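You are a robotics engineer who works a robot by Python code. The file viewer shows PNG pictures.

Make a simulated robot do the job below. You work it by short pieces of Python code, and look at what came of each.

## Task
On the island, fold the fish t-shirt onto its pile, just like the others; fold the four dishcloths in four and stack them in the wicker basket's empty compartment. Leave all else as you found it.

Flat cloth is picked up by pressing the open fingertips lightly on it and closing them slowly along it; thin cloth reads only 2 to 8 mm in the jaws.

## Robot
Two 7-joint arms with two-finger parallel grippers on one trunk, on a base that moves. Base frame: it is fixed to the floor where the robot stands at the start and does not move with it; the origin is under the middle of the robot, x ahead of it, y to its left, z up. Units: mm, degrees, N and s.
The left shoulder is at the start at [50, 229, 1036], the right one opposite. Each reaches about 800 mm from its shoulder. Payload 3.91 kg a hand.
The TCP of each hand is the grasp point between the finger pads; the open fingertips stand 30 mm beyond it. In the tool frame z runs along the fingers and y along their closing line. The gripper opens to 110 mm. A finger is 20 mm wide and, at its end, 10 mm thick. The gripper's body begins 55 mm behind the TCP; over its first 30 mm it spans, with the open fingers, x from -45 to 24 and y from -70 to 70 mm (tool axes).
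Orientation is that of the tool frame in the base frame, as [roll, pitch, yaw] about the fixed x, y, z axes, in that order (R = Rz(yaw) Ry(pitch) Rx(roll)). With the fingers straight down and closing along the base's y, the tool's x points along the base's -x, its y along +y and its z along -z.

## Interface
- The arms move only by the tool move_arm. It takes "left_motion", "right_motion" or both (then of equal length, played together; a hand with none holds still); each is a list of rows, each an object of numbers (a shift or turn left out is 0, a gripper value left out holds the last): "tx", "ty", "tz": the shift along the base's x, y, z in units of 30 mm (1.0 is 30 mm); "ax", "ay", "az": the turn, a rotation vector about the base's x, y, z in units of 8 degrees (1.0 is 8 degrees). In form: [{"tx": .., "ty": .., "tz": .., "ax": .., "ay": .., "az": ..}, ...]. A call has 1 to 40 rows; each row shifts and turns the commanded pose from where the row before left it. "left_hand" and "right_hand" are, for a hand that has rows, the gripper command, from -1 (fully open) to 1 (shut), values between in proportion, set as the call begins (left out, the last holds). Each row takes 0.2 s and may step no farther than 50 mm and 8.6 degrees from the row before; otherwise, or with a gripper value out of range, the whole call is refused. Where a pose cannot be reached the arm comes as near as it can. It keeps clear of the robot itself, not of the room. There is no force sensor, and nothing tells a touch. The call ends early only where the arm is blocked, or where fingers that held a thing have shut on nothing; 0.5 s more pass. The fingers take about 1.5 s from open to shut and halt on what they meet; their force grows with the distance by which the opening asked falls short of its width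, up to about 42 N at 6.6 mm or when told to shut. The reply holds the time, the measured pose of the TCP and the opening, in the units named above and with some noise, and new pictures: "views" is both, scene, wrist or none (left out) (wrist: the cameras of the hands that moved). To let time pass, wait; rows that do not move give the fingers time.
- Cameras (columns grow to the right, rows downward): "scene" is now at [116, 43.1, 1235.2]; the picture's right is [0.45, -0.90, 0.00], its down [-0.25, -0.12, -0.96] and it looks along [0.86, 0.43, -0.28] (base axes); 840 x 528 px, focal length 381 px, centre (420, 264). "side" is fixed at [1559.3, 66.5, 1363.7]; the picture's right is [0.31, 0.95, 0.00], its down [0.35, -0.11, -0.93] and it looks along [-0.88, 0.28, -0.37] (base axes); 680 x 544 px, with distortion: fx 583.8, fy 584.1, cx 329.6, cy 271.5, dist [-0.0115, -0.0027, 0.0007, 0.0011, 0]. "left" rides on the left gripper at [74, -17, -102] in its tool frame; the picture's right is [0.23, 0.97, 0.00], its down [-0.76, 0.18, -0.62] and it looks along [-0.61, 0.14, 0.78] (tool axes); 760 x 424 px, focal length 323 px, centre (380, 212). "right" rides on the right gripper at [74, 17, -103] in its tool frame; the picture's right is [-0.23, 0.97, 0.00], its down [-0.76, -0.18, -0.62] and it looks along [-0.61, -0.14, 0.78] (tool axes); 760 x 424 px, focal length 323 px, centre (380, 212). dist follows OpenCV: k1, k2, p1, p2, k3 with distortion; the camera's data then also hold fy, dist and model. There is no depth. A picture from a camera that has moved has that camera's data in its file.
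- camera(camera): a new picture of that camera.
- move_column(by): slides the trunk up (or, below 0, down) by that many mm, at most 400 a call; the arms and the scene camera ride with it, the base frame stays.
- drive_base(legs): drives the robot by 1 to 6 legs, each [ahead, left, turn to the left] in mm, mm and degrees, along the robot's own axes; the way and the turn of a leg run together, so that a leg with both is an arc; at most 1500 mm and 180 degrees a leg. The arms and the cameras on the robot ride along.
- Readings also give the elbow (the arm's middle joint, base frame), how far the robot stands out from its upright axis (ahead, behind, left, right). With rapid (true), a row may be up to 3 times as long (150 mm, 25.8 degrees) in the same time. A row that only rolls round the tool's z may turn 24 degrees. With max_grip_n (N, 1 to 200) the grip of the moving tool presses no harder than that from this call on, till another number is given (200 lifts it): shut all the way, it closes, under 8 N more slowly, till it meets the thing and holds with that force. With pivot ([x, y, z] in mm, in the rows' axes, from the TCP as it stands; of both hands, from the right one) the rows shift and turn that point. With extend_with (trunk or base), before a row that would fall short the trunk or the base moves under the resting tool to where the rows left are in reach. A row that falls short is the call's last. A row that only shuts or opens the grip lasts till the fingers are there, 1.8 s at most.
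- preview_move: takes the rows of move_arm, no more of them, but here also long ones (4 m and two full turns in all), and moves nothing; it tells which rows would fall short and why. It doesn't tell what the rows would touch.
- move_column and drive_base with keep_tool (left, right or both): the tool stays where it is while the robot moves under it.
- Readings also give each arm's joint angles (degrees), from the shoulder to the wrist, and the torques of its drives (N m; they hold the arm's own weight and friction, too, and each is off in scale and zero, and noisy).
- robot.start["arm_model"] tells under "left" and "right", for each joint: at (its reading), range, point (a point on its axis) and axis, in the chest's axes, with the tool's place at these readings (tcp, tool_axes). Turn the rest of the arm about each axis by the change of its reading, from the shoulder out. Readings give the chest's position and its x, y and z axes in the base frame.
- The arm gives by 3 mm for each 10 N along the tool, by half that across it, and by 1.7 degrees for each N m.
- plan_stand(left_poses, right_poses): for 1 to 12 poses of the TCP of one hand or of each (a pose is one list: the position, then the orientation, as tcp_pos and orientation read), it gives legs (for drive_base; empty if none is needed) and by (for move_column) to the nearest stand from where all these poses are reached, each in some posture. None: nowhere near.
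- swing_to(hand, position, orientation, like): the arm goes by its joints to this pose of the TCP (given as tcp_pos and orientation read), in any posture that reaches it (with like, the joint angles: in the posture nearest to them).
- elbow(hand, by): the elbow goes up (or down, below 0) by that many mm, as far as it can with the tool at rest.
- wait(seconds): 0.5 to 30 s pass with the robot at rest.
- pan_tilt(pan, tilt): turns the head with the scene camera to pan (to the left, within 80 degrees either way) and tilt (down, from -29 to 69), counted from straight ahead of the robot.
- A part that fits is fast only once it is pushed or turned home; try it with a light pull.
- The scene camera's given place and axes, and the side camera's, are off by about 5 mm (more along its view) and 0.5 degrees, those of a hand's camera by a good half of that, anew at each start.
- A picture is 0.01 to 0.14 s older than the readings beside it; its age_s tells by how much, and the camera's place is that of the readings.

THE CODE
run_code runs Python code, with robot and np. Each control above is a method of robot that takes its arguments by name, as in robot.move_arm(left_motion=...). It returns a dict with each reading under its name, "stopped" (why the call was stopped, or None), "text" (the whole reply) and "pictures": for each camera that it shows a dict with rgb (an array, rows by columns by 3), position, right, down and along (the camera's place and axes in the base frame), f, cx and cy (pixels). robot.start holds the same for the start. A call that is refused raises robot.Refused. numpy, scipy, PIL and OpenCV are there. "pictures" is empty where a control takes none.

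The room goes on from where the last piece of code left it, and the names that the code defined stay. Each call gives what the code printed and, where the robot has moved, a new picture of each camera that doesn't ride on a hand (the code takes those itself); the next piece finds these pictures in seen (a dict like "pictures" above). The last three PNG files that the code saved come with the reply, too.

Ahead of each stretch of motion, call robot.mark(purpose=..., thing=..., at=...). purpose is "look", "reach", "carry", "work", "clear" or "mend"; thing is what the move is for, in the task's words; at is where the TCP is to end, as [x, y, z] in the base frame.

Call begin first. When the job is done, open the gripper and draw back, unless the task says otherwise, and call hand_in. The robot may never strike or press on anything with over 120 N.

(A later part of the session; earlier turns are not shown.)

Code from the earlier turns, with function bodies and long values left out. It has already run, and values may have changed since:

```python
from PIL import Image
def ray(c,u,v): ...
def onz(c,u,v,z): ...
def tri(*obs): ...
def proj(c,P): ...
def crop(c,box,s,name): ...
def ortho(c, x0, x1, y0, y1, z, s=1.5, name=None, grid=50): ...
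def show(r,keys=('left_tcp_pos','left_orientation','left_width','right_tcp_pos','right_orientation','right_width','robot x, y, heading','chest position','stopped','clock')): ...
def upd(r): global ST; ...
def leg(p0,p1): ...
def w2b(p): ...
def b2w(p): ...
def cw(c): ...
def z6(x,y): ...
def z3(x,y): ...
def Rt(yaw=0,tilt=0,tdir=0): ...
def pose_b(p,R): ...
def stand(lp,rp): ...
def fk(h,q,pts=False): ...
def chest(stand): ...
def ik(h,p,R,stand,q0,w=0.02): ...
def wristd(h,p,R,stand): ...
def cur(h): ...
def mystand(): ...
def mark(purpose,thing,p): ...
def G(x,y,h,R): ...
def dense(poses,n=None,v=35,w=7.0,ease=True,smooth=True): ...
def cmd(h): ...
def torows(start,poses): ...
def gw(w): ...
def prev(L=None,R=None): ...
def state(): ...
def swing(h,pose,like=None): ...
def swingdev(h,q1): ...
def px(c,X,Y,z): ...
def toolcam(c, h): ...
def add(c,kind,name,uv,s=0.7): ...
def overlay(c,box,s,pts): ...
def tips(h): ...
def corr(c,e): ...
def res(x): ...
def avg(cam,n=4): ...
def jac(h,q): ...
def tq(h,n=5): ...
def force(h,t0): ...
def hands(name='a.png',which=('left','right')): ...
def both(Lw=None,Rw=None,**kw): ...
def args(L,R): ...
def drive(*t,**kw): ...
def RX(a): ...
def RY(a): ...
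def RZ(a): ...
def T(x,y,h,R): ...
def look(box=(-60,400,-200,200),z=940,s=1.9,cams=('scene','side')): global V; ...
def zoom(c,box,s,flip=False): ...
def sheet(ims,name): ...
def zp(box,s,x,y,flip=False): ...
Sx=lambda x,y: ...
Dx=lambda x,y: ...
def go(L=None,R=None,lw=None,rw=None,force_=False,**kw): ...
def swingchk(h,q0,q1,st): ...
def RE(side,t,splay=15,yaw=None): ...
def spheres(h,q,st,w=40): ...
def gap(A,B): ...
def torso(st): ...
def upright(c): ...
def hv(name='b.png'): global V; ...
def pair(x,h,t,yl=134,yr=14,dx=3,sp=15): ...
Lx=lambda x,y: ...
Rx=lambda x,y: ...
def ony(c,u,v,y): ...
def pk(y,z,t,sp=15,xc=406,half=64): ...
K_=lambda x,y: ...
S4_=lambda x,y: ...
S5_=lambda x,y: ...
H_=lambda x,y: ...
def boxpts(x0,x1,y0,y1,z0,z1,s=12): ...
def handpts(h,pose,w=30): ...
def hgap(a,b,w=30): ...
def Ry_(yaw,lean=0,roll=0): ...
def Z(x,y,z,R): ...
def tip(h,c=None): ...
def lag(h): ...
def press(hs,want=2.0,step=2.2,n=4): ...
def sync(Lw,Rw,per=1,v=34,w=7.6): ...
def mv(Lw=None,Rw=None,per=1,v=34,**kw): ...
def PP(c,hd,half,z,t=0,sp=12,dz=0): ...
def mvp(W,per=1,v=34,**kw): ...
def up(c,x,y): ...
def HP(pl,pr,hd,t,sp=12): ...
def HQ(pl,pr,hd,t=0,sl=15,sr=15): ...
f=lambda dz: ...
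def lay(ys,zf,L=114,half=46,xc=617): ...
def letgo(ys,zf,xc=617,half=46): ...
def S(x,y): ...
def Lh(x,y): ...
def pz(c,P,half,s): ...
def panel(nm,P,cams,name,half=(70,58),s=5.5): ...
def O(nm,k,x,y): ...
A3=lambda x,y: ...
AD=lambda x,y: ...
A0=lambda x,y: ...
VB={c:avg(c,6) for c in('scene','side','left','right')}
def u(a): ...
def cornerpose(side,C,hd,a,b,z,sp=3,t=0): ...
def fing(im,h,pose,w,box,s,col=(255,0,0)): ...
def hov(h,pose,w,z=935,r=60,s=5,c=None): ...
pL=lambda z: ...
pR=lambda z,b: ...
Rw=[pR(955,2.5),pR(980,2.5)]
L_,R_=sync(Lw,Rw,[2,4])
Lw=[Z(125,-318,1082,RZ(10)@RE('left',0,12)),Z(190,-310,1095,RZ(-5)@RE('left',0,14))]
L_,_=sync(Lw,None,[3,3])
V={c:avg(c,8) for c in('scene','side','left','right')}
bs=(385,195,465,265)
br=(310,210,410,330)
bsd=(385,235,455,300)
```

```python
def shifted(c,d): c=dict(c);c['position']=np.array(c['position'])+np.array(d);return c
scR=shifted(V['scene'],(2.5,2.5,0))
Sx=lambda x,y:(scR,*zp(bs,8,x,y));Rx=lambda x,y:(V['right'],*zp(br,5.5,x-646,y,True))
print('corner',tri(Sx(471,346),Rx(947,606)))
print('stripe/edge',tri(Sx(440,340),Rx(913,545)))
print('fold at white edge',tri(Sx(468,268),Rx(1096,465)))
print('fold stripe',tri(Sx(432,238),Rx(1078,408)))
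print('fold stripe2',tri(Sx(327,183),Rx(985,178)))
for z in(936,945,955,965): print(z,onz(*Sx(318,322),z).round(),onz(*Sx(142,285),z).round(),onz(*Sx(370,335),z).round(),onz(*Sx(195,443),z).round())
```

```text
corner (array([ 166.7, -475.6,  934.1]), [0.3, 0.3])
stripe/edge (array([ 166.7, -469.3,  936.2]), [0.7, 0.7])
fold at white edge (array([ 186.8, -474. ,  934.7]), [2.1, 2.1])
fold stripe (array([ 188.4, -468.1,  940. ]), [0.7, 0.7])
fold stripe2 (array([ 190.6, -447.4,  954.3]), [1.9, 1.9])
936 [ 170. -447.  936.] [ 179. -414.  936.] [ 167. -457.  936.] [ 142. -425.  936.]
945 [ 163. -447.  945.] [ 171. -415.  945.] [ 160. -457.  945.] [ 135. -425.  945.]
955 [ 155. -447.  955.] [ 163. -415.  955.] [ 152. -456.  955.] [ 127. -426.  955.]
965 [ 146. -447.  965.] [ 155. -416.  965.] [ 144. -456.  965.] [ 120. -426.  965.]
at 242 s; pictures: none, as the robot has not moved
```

```python
mark('mend','blue dishcloth',(176,-465,964))
P=lambda z:Z(176.5,-465,z,RZ(-3)@RE('right',0,2))
mv(None,[Z(178,-467,968,RZ(-7)@RE('right',0,1)),P(945),P(934.5)],[3,2,2],rw=46)
go(rw=0)
hv()
sheet([zoom(V['right'],(290,160,490,330),4,True),zoom(V['scene'],(310,150,470,310),4)],'a.png')
```

```text
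t 244.4 stand [-2.9710e+02 -4.4530e+02  5.0000e-01  1.2347e+03]
 left: tcp [ 189.9 -303.3 1124.4] tip [ 189.3 -310.5 1095.3] z [-0.02 -0.24 -0.97] y [ 1.   -0.09  0.  ] w 2.3 q [ 107.   39. -100.   92.  112.  -80.  -44.] tq [13.22, -1.11, 6.74, -1.07, 0.21, 0.02, 0.02]
 right: tcp [ 176.8 -466.6  963.8] tip [ 176.8 -465.5  933.8] z [ 0.    0.03 -1.  ] y [-1.    0.05  0.  ] w 46.0 q [  97.   14. -114.   86.  100.  -66.  -18.] tq [14.04, 0.09, 5.62, -1.08, -0.08, 0.01, -0.08]
t 246.3 stand [-2.9710e+02 -4.4530e+02  5.0000e-01  1.2346e+03]
 left: tcp [ 189.9 -303.2 1124.6] tip [ 189.4 -310.4 1095.5] z [-0.02 -0.24 -0.97] y [ 1.   -0.09  0.  ] w 2.3 q [ 107.   39. -100.   92.  112.  -80.  -44.] tq [12.73, -0.88, 6.49, -0.88, 0.16, 0.13, 0.0]
 right: tcp [ 176.7 -466.5  964.3] tip [ 176.7 -465.5  934.3] z [ 0.    0.03 -1.  ] y [-1.    0.05  0.  ] w 2.3 q [  97.   14. -114.   86.  100.  -66.  -18.] tq [14.07, 0.68, 5.59, -1.43, -0.13, -0.05, -0.02]
at 246 s; pictures: scene, side, b.png, a.png
```

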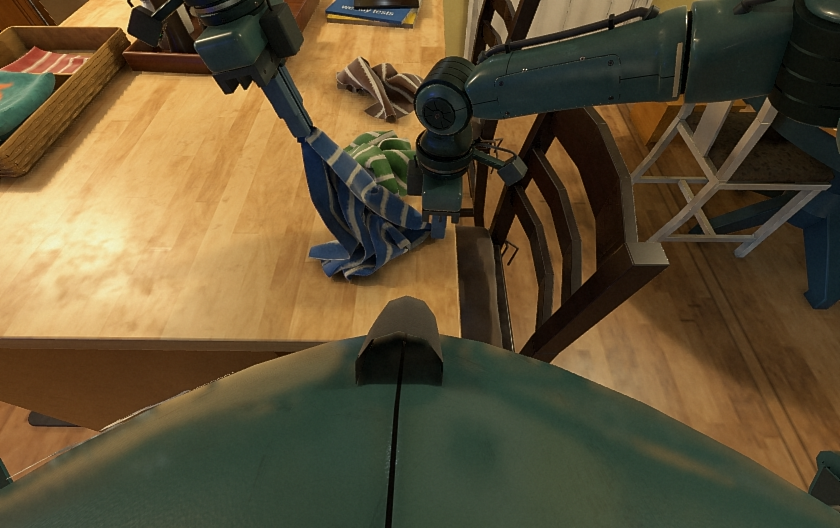

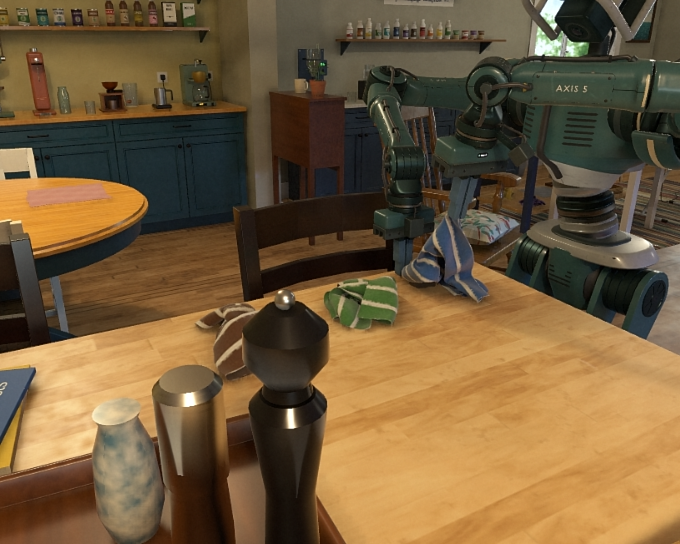

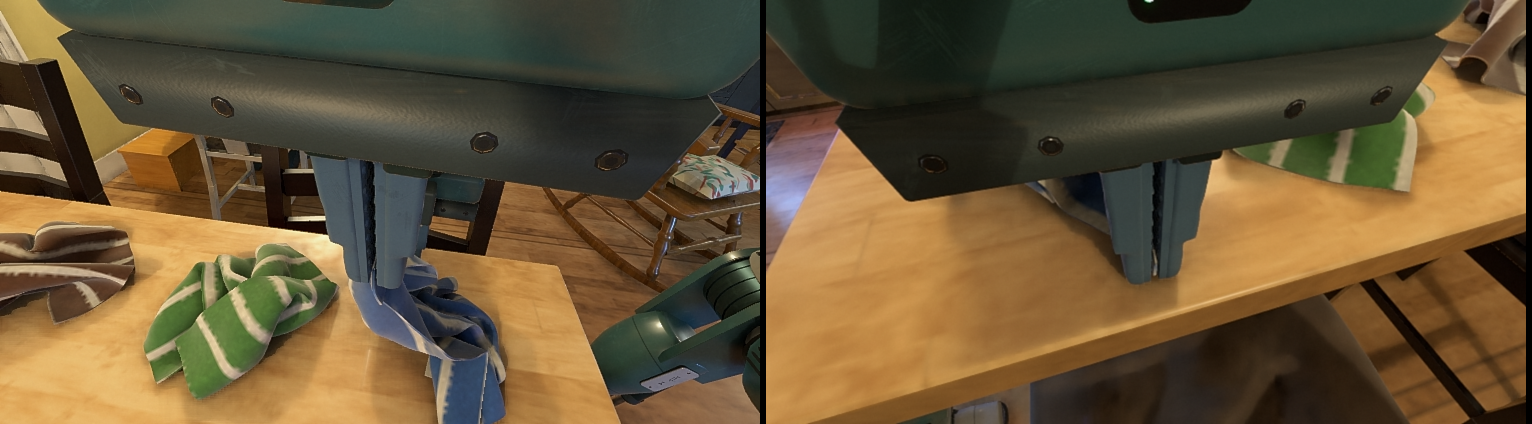

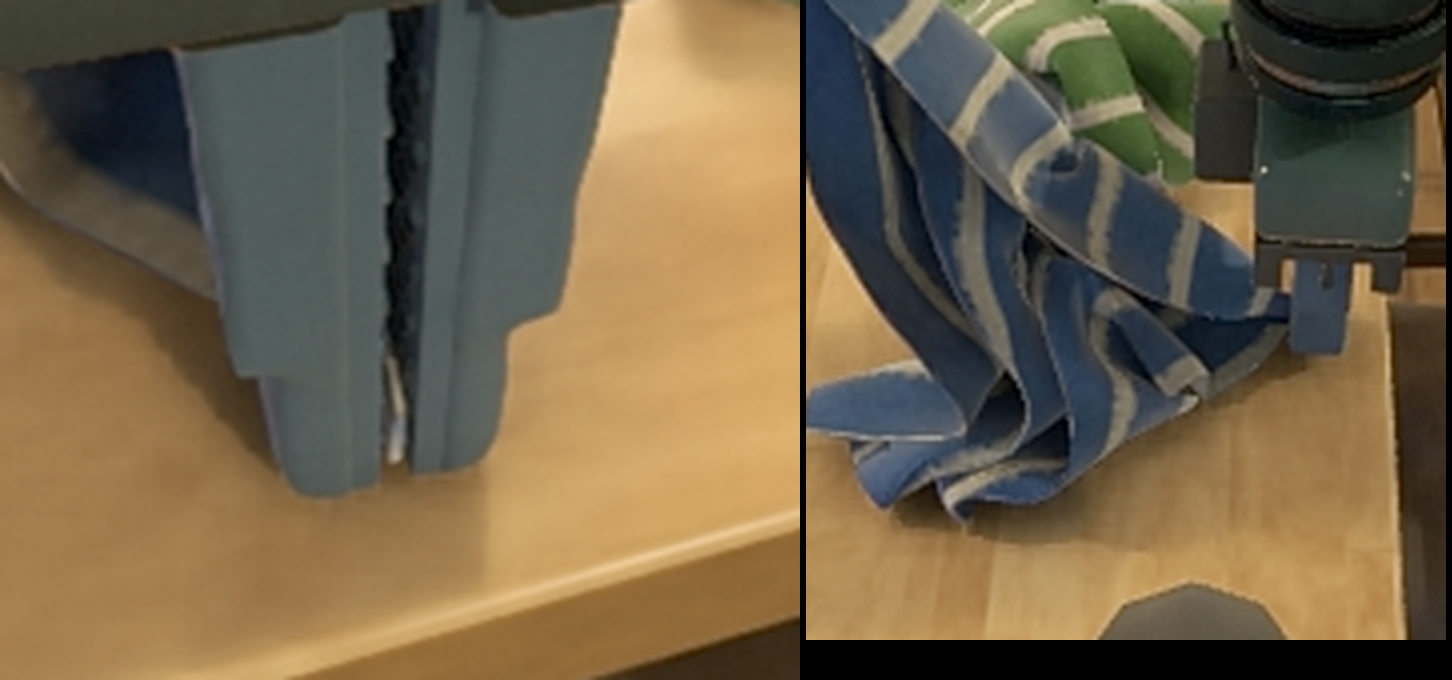

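```python
mark('work','blue dishcloth',(50,-320,1290))
W=[HP((175,-305,1115),(165,-490,1010),0,0,12),HP((125,-310,1185),(120,-535,1140),0,4,12),PP((55,-440),0,120,1265,10,12)]
L_,R_=sync([a for a,b in W],[b for a,b in W],[3,4,4]);print([round(np.linalg.norm(tip('left',a)-tip('right',b))) for a,b in zip(L_,R_)])
go(L_,R_)
hv()
```

```text
[218, 214, 213, 214, 217, 221, 226, 230, 232, 235, 237, 239, 240]
t 249.6 stand [-2.9740e+02 -4.4550e+02  5.0000e-01  1.2355e+03]
 left: tcp [  49.5 -314.6 1294. ] tip [  54.6 -320.7 1265.1] z [ 0.17 -0.2  -0.96] y [0.98 0.   0.17] w 2.3 q [131.  46. -89. 114. 124. -91. -18.] tq [7.94, -2.23, 4.55, -3.06, -0.03, 0.17, -0.03]
 right: tcp [  49.9 -566.5 1293.6] tip [  55.  -560.3 1264.7] z [ 0.17  0.2  -0.96] y [-0.98  0.   -0.18] w 2.3 q [134.  46. -91. 115. 125. -89. -17.] tq [9.06, -2.5, 4.38, -4.41, -0.14, 0.21, -0.1]
at 250 s; pictures: scene, side, b.png
```

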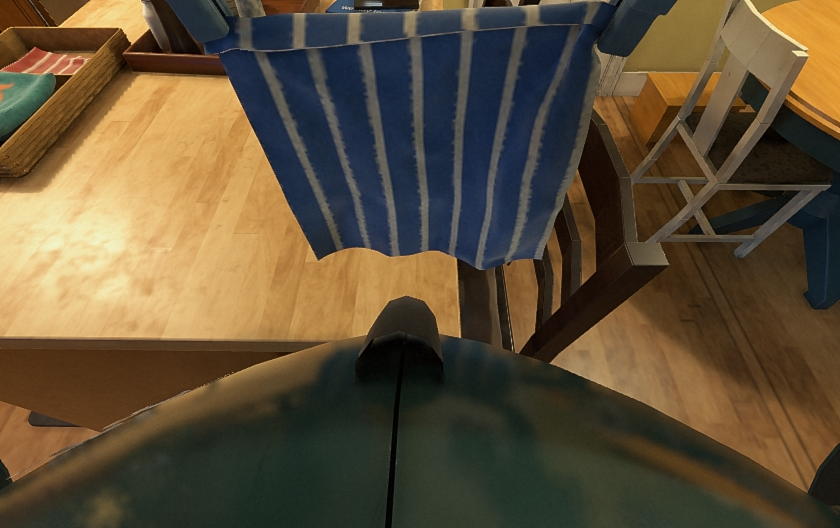

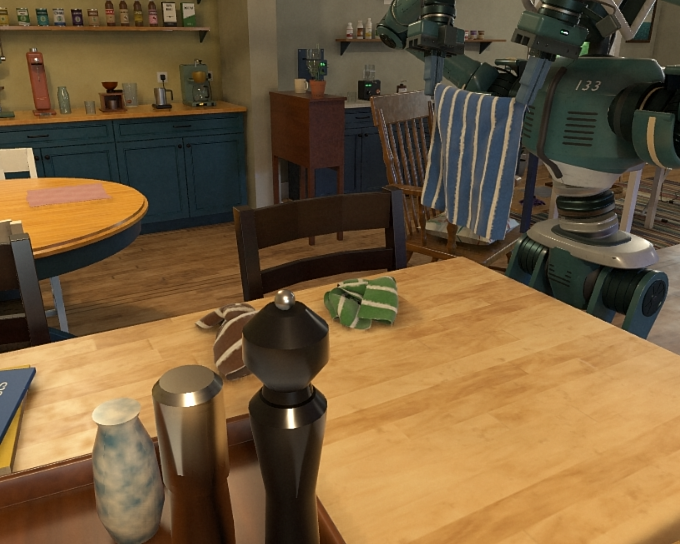

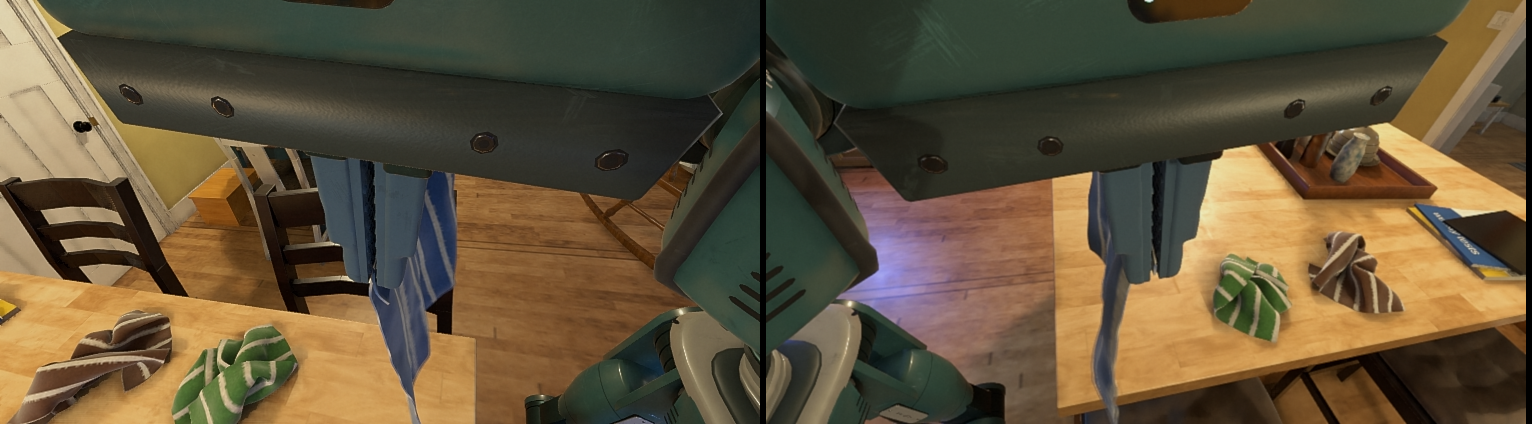

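```python
VG={c:avg(c,6) for c in('scene','side','left','right')}
sheet([zoom(VG['scene'],(170,0,330,110),4),zoom(VG['scene'],(520,0,680,110),4)],'a.png')
sheet([zoom(VG['scene'],(290,210,570,290),3.5),zoom(VG['side'],(405,50,555,260),3.5)],'b.png')
```

```text
at 253 s; pictures: a.png, b.png
```

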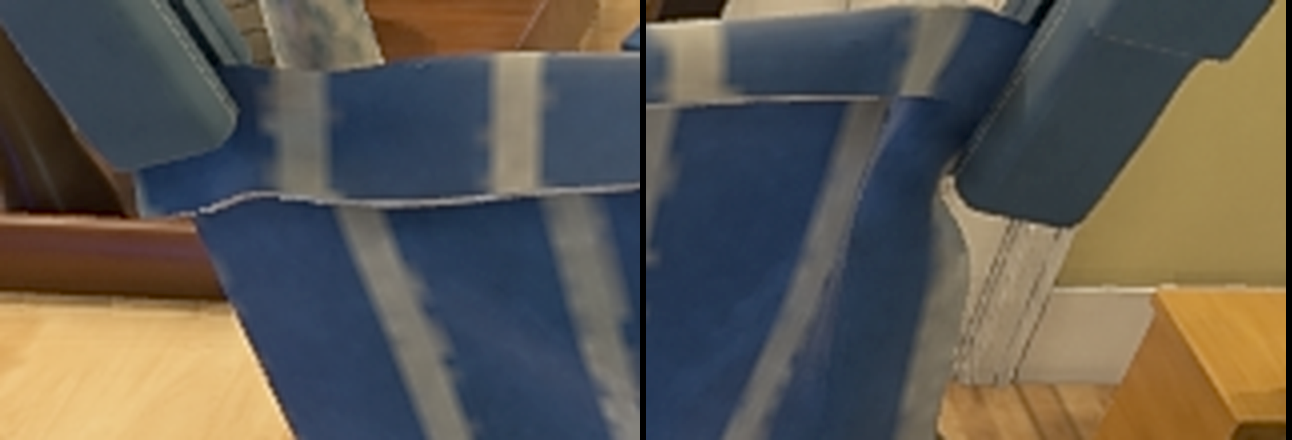

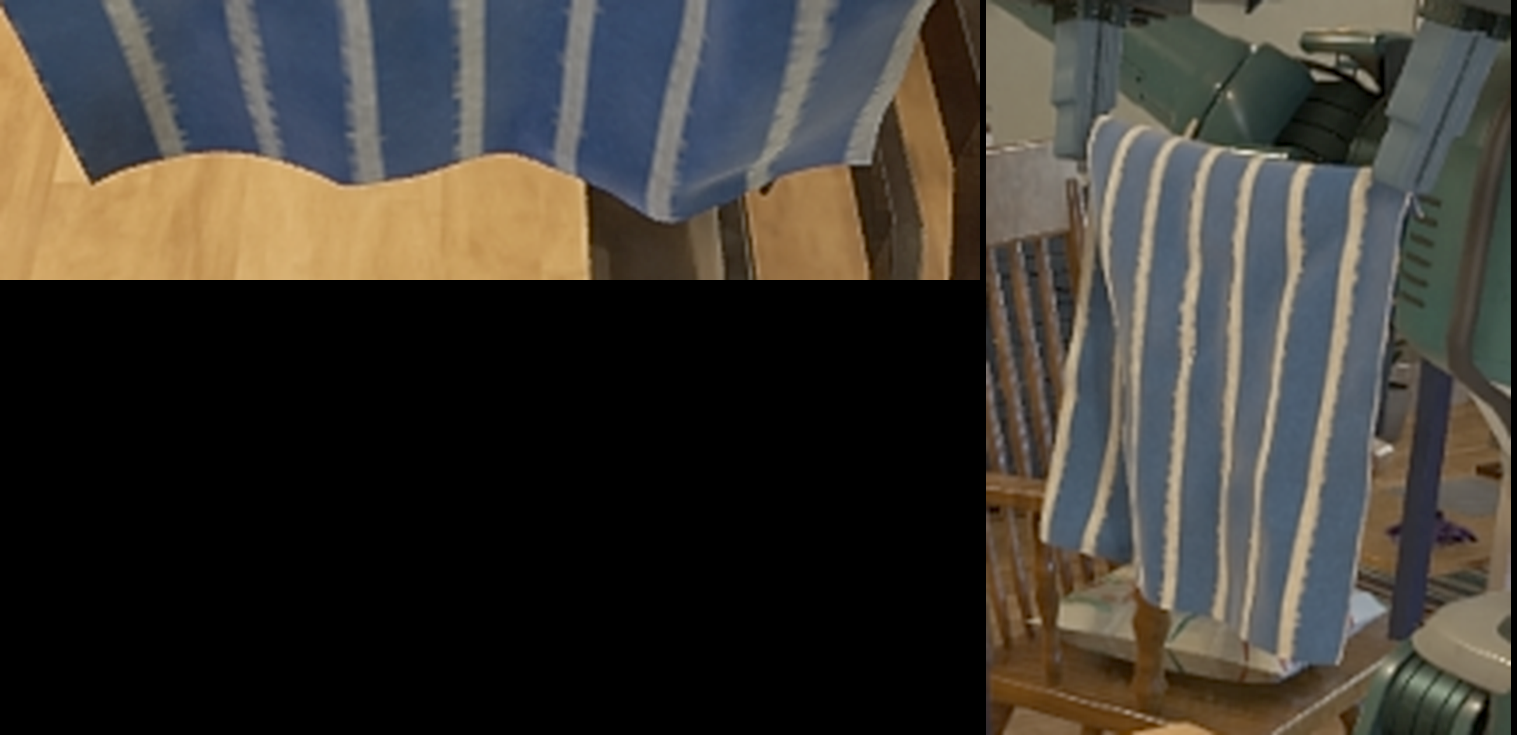

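```python
print('bottom L',tri((VG['scene'],315.8,261.8),(VG['side'],505.6,238.6)),'bottom R',tri((VG['scene'],538.9,256.1),(VG['side'],420.8,203.8)))
mark('carry','blue dishcloth',(35,445,1294))
drive((-315,320,0));state()
```

```text
bottom L (array([  52.4, -328.1, 1028.3]), [1.0, 1.0]) bottom R (array([  58.6, -578.4, 1034.8]), [1.3, 1.3])
stand (np.float64(-314.7), np.float64(316.4), -0.8, np.float64(1235.7)) None None
 left: tcp [  34.3  441.1 1293.8] tip [  39.2  434.9 1264.9] z [ 0.16 -0.21 -0.96] y [ 0.99 -0.02  0.17] w 2.3 q [131.  46. -89. 114. 124. -91. -18.] tq [8.47, -2.53, 4.85, -3.1, -0.09, 0.19, -0.01]
 right: tcp [  30.4  189.  1293.5] tip [  35.6  195.1 1264.6] z [ 0.17  0.2  -0.96] y [-0.98  0.02 -0.17] w 2.3 q [134.  46. -91. 115. 125. -89. -17.] tq [8.65, -1.6, 4.45, -3.98, -0.24, 0.12, -0.04]
at 260 s; pictures: scene, side
```

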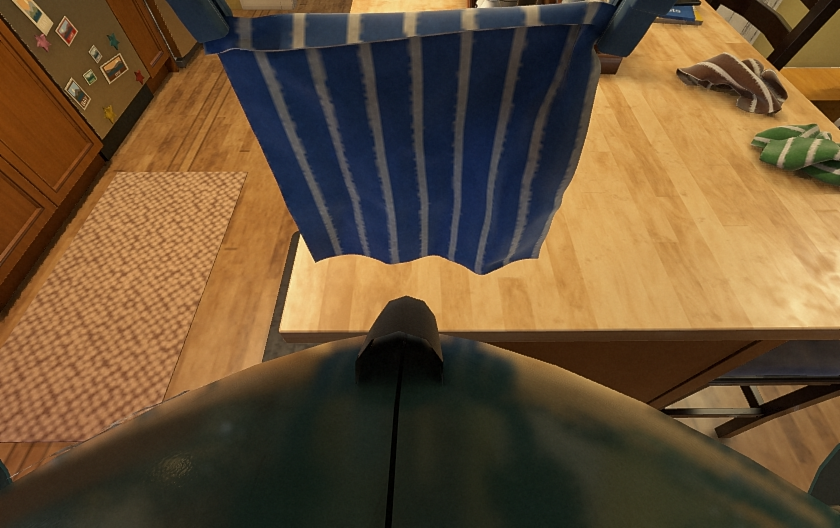

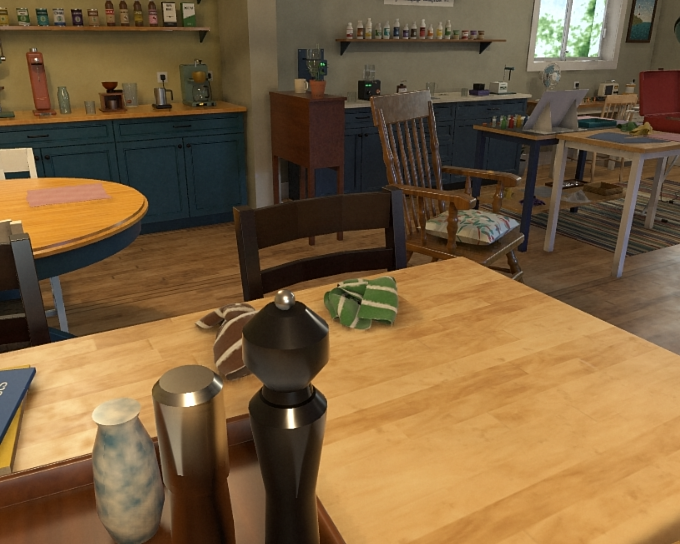

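```python
yc=318
mark('work','blue dishcloth',(296,yc+126,1067))
W=[PP((x,yc),0,121,z,t,12) for x,z,t in((-8,1222,8),(-22,1165,4),(22,1112,3),(110,1064,3),(205,1043,4),(297,1038,5))]
mvp(W,[3,3,3,4,4,5])
hv()
Image.fromarray(np.hstack([ortho(V[c],-20,330,140,500,935,1.7,None,50) for c in('scene','left','right')])).save('a.png')
```

```text
t 265.1 stand [-3.1470e+02  3.1650e+02 -8.0000e-01  1.2353e+03]
 left: tcp [ 294.4  444.7 1067.4] tip [ 297.   438.4 1038.2] z [ 0.09 -0.21 -0.97] y [1.   0.   0.09] w 2.3 q [  98.   24. -102.   62.  108.  -74.  -55.] tq [15.82, 1.2, 5.27, -1.05, -0.35, -0.01, 0.05]
 right: tcp [ 293.7  191.5 1066.9] tip [ 296.3  197.8 1037.7] z [ 0.08  0.21 -0.97] y [-1.   -0.   -0.09] w 2.3 q [  98.   22. -102.   60.  108.  -74.  -55.] tq [17.03, 1.74, 4.6, -1.72, -0.37, -0.02, 0.0]
at 265 s; pictures: scene, side, b.png, a.png
```

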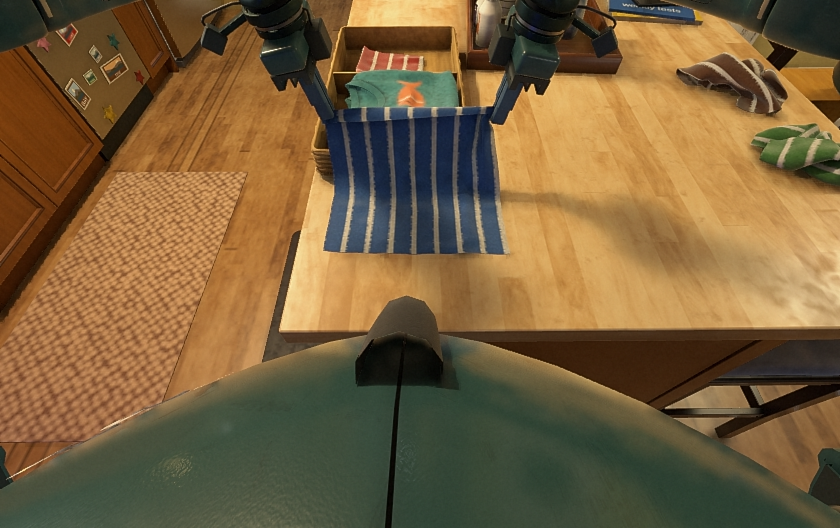

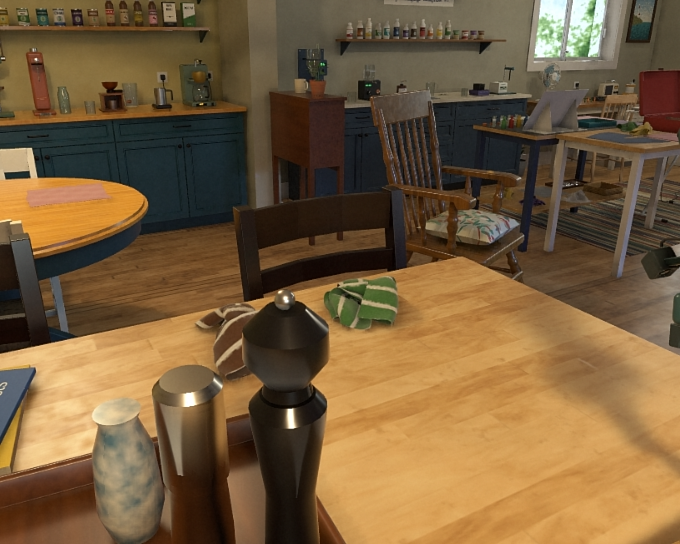

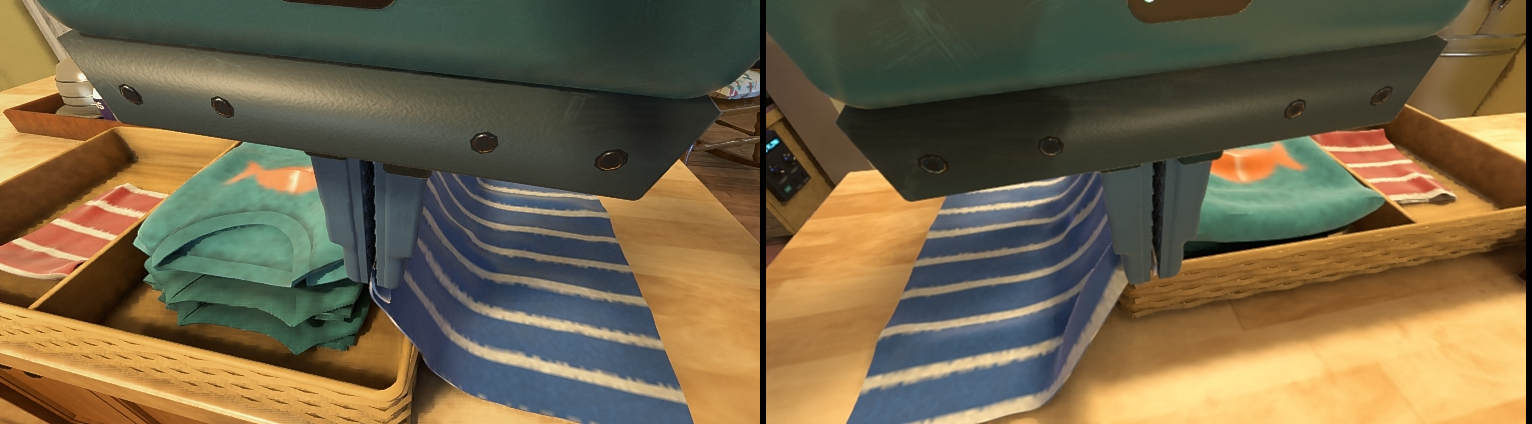

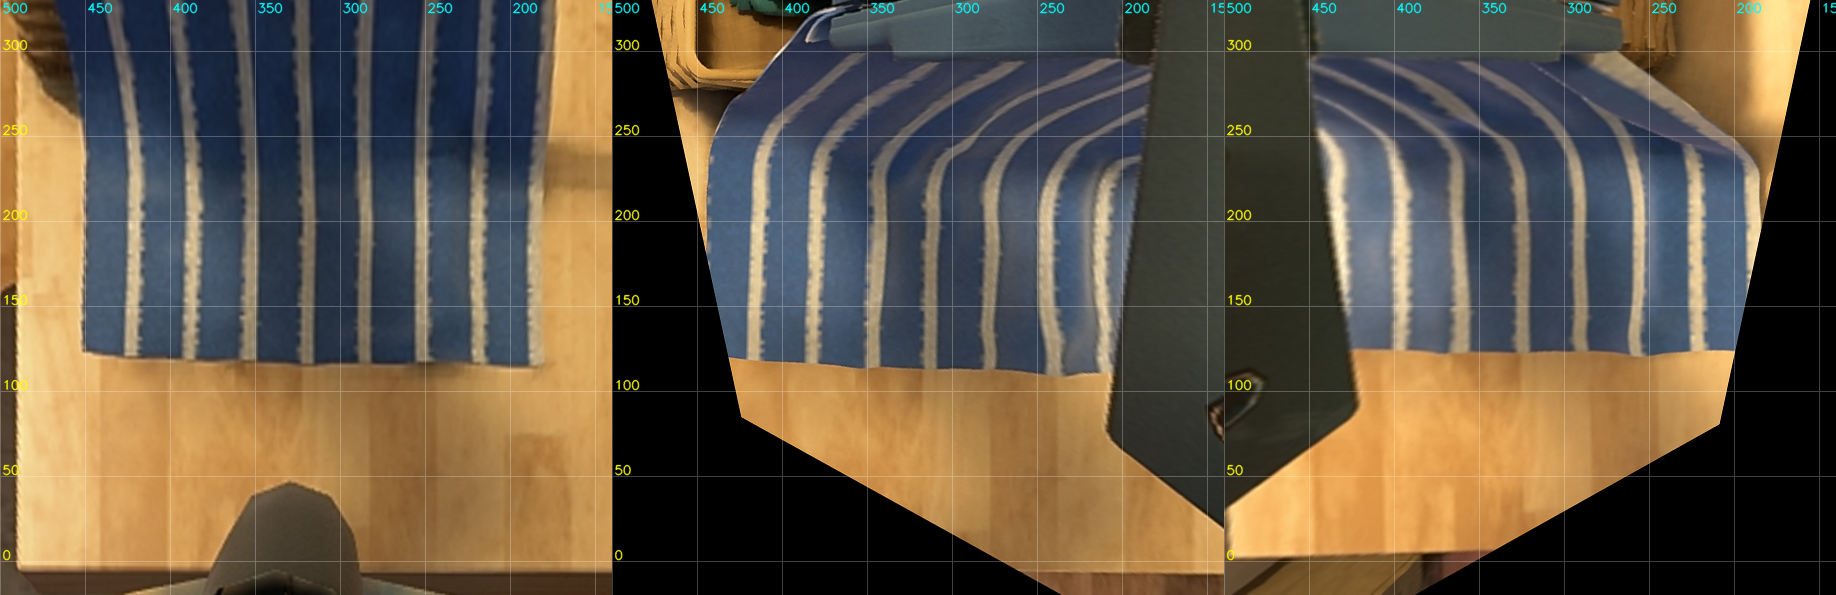

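```python
mark('work','blue dishcloth',(161,440,981))
def pr(x,z,t,yl,yr,dx=0,sp=12): return HP((x,yl,z),(x+dx,yr,z),0,t,sp)
W=[pr(309,1036,5,438,197),pr(268,1028,7,437,197,2),pr(225,1010,10,436,198,4),pr(190,980,12,435,198,6),pr(167,952,12,434,198,6)]
mvp(W,[2,3,2,2,3])
hv()
Image.fromarray(np.hstack([ortho(V[c],80,320,140,500,937,1.7,None,20) for c in('scene','left','right')])).save('a.png')
```

```text
t 268.2 stand [-3.1470e+02  3.1640e+02 -8.0000e-01  1.2362e+03]
 left: tcp [161.1 439.9 980.5] tip [167.2 433.6 951.8] z [ 0.2  -0.21 -0.96] y [0.98 0.   0.21] w 2.3 q [  97.   40. -112.  106.   83.  -56.  -23.] tq [12.59, 0.12, 6.38, 0.14, -0.04, 0.16, -0.02]
 right: tcp [166.4 191.4 980.9] tip [172.5 197.6 952.2] z [ 0.2   0.21 -0.96] y [-0.98  0.   -0.21] w 2.3 q [  98.   38. -114.  104.   86.  -54.  -24.] tq [12.44, -0.56, 5.88, -0.82, -0.15, 0.13, -0.06]
at 268 s; pictures: scene, side, b.png, a.png
```

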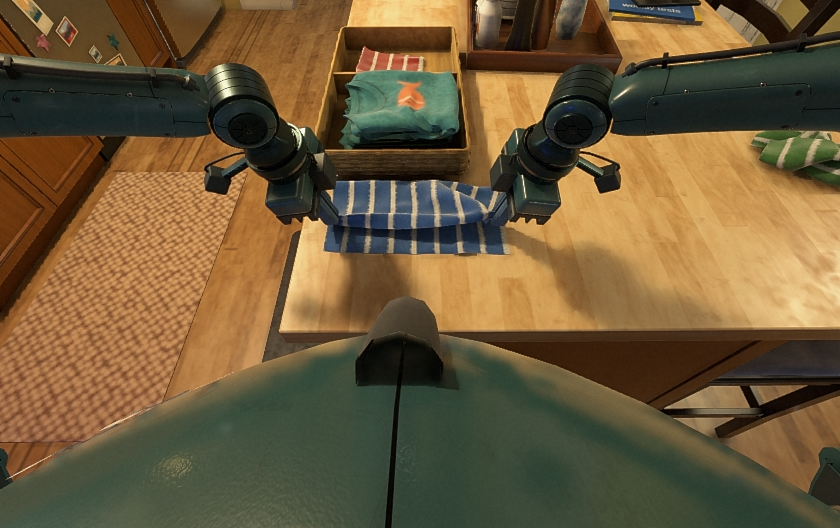

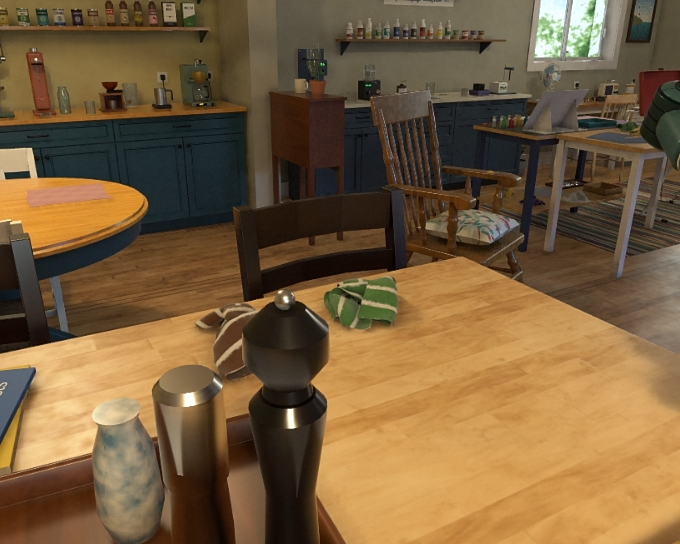

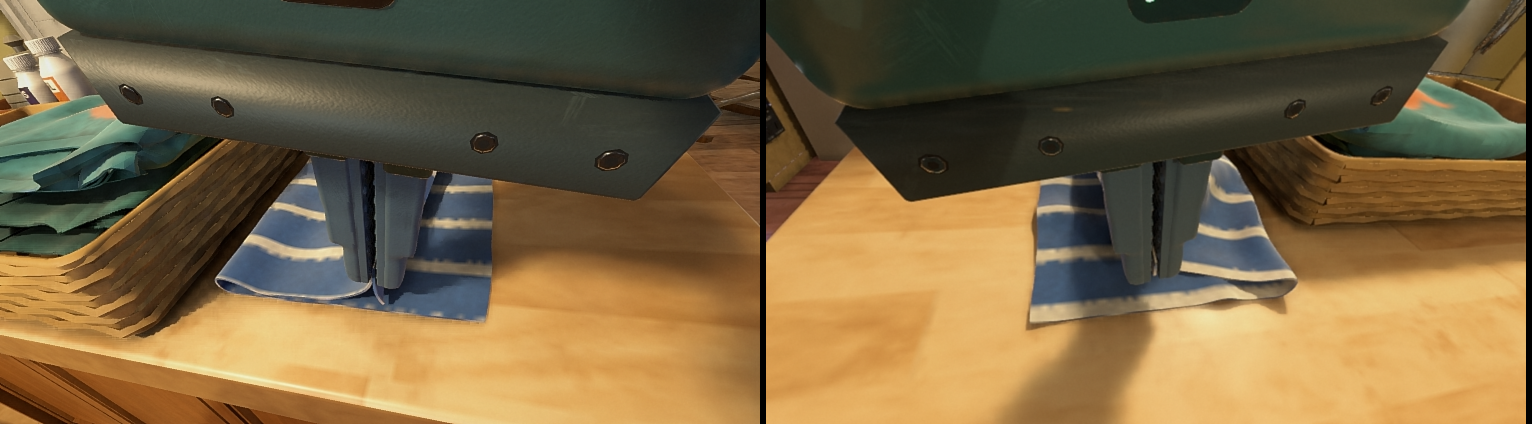

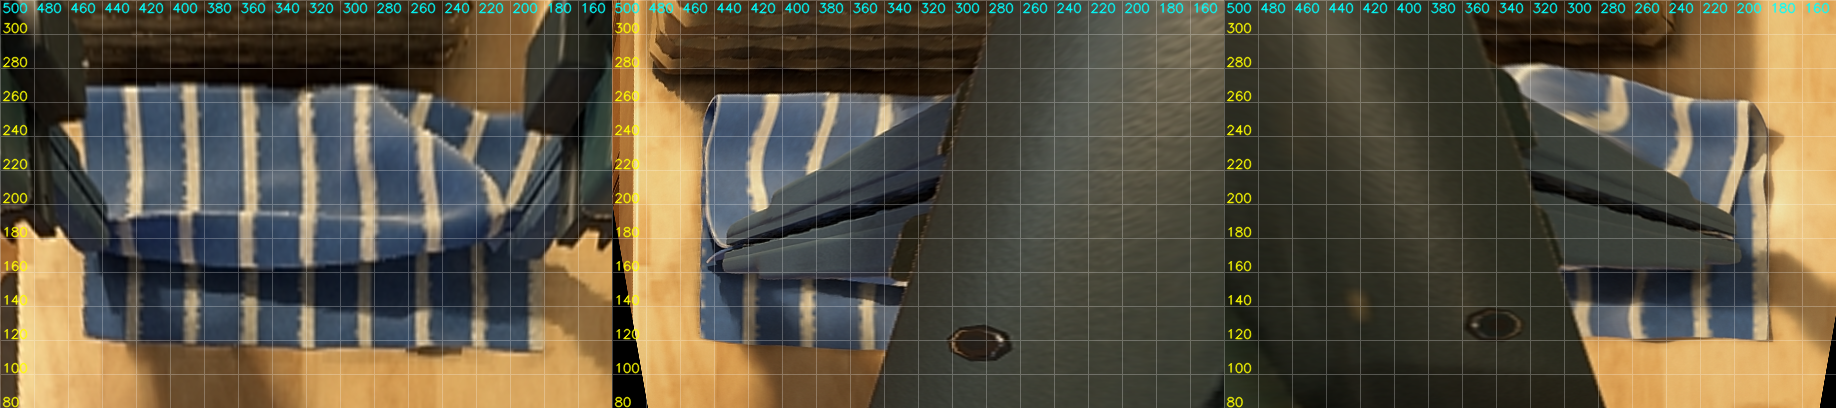

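```python
mark('work','blue dishcloth',(148,440,986))
mvp([pr(154,957,10,435,193,5)],[2])
mark('clear','blue dishcloth',(120,450,1085))
W=[pr(152,958,10,435,193,5),pr(148,964,10,436,191,5),pr(140,990,8,440,187,4),pr(125,1055,5,445,180,0)]
mvp(W,[2,2,2,3],lw=34,rw=34)
hv()
Image.fromarray(np.hstack([ortho(V[c],80,320,140,500,938,1.7,None,20) for c in('scene','left','right')])).save('a.png')
```

```text
t 269.1 stand [-3.1460e+02  3.1630e+02 -8.0000e-01  1.2362e+03]
 left: tcp [148.5 440.6 986.3] tip [153.7 434.3 957.4] z [ 0.17 -0.21 -0.96] y [0.98 0.   0.18] w 2.3 q [  97.   41. -112.  108.   85.  -57.  -22.] tq [12.01, 0.17, 5.94, -0.38, -0.1, -0.06, -0.03]
 right: tcp [153.9 187.1 985.8] tip [159.1 193.3 956.9] z [ 0.17  0.21 -0.96] y [-0.98  0.   -0.18] w 2.3 q [  99.   40. -114.  106.   87.  -55.  -25.] tq [12.14, -0.06, 5.74, -1.22, -0.15, -0.07, -0.11]
t 272.4 stand [-3.1460e+02  3.1630e+02 -8.0000e-01  1.2357e+03]
 left: tcp [ 122.4  450.6 1084.5] tip [ 125.1  444.4 1055.3] z [ 0.09 -0.2  -0.97] y [ 1.   -0.    0.09] w 34.2 q [ 108.   45. -105.  112.  101.  -70.  -26.] tq [10.62, -1.35, 6.44, -1.02, 0.04, 0.19, 0.05]
 right: tcp [ 122.3  173.6 1084.4] tip [ 125.1  179.9 1055.2] z [ 0.09  0.21 -0.97] y [-1.    0.   -0.09] w 34.4 q [ 111.   45. -109.  112.  103.  -68.  -28.] tq [11.22, -1.62, 5.92, -1.61, -0.12, 0.16, -0.04]
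at 272 s; pictures: scene, side, b.png, a.png
```

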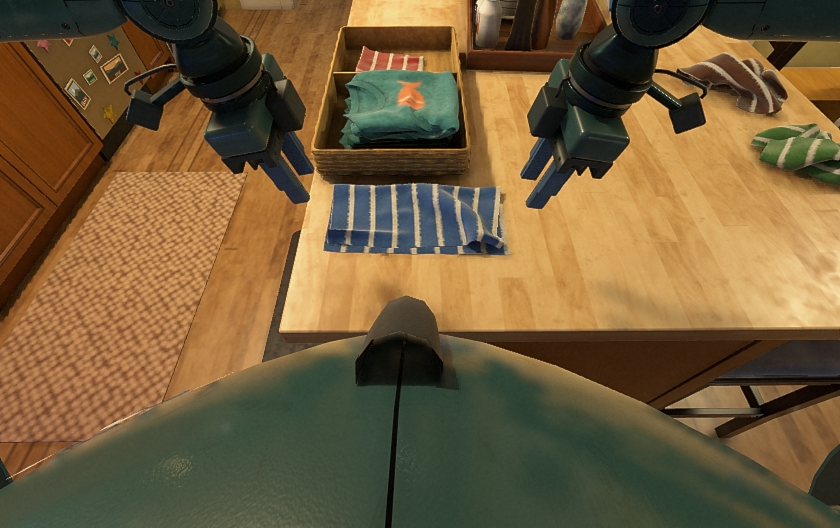

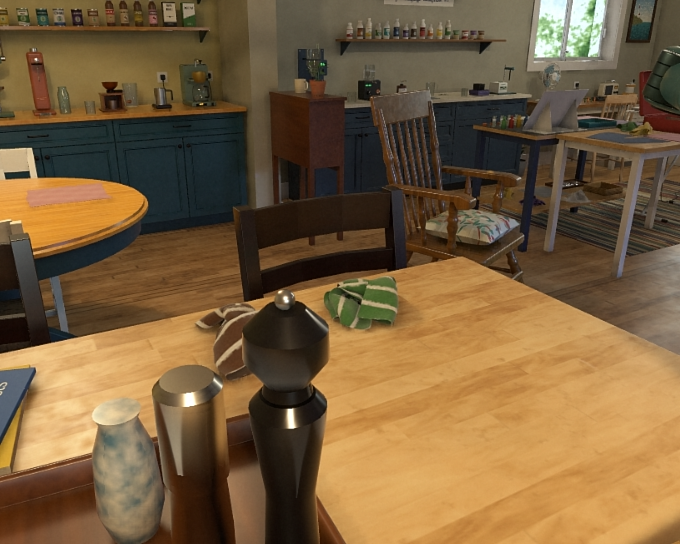

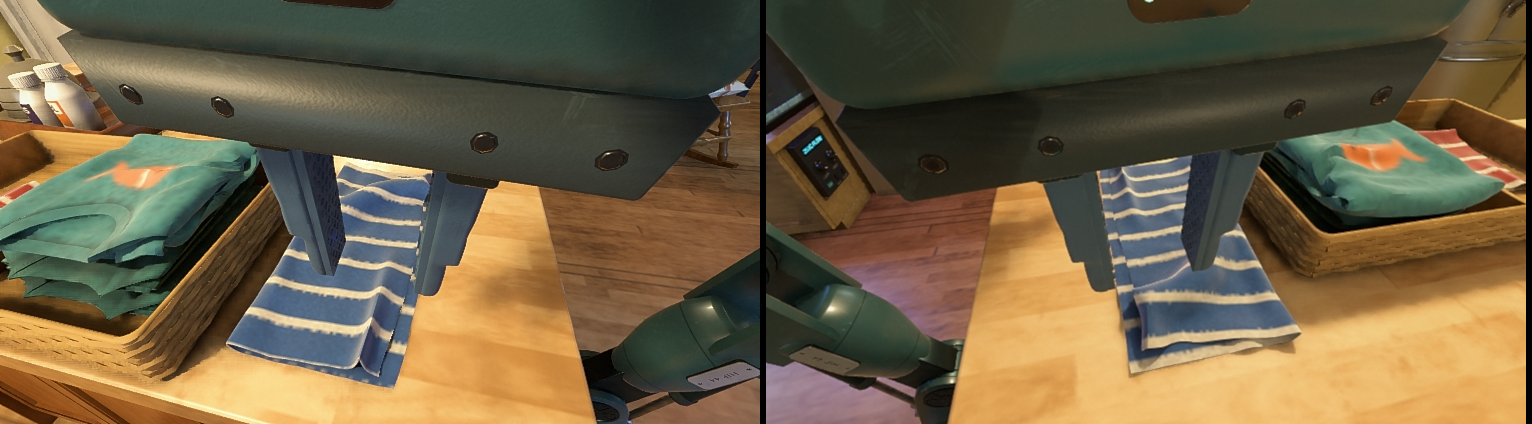

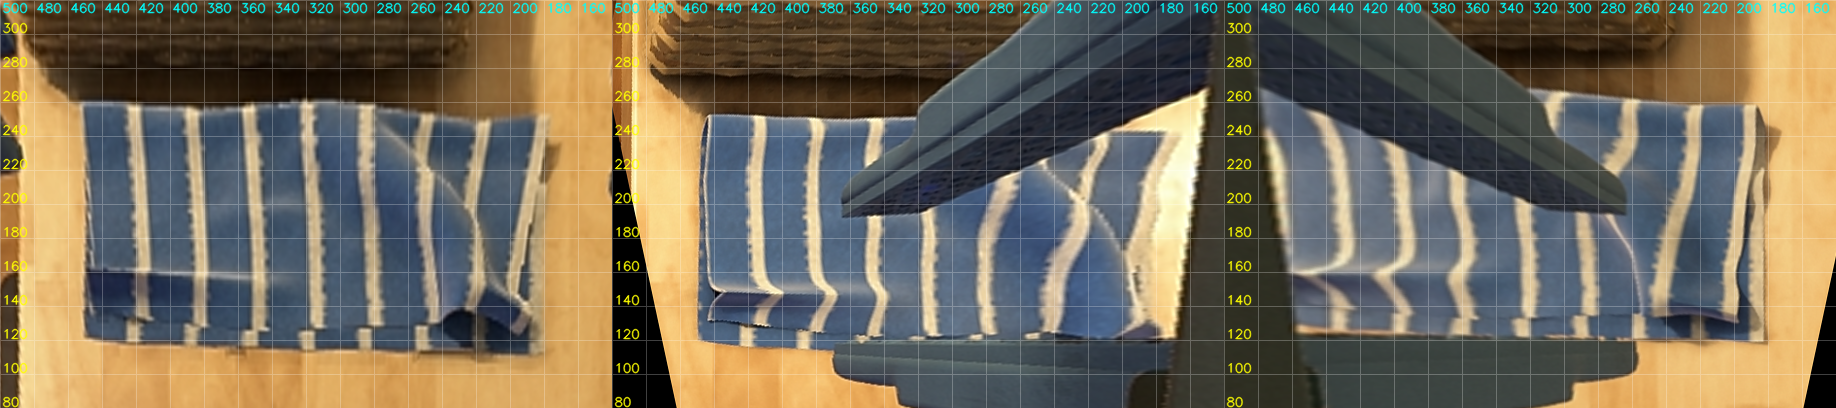

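```python
def pz2(c,P,half,s,flip=False):
    (uu,vv),=proj(c,P)[0]
    if flip: uu,vv=759-uu,423-vv
    b=(int(uu-half[0]),int(vv-half[1]),int(uu+half[0]),int(vv+half[1]));return zoom(c,b,s,flip),b
PAN={}
def panel2(P,items,name,W=770,H=600):
    ims=[]
    for i,(c_,hw,flip) in enumerate(items):
        s=W/(2*hw);im,b=pz2(c_,P,(hw,H/2/s),s,flip);im=im[:H,:W];im=np.pad(im,((0,H-im.shape[0]),(0,W-im.shape[1]),(0,0)))
        PAN[name,i]=(c_,b,s,flip,(i%2*W,i//2*H));ims.append(im)
    Image.fromarray(np.vstack([np.hstack(ims[i:i+2]) for i in range(0,len(ims),2)])).save(name)
def Q(name,x,y,W=770,H=600):
    c_,b,s,flip,o=PAN[name,int(x//W)+2*int(y//H)];return (c_,*zp(b,s,x-o[0],y-o[1],flip))
panel2((330,-385,945),[(VB['scene'],62,False),(VB['left'],110,True),(VG['left'],90,True),(VG['right'],65,True)],'a.png')
panel2((550,-365,945),[(VB['scene'],56,False),(VB['right'],75,True),(VG['left'],100,True),(VG['right'],65,True)],'b.png')
```

```text
at 272 s; pictures: a.png, b.png
```

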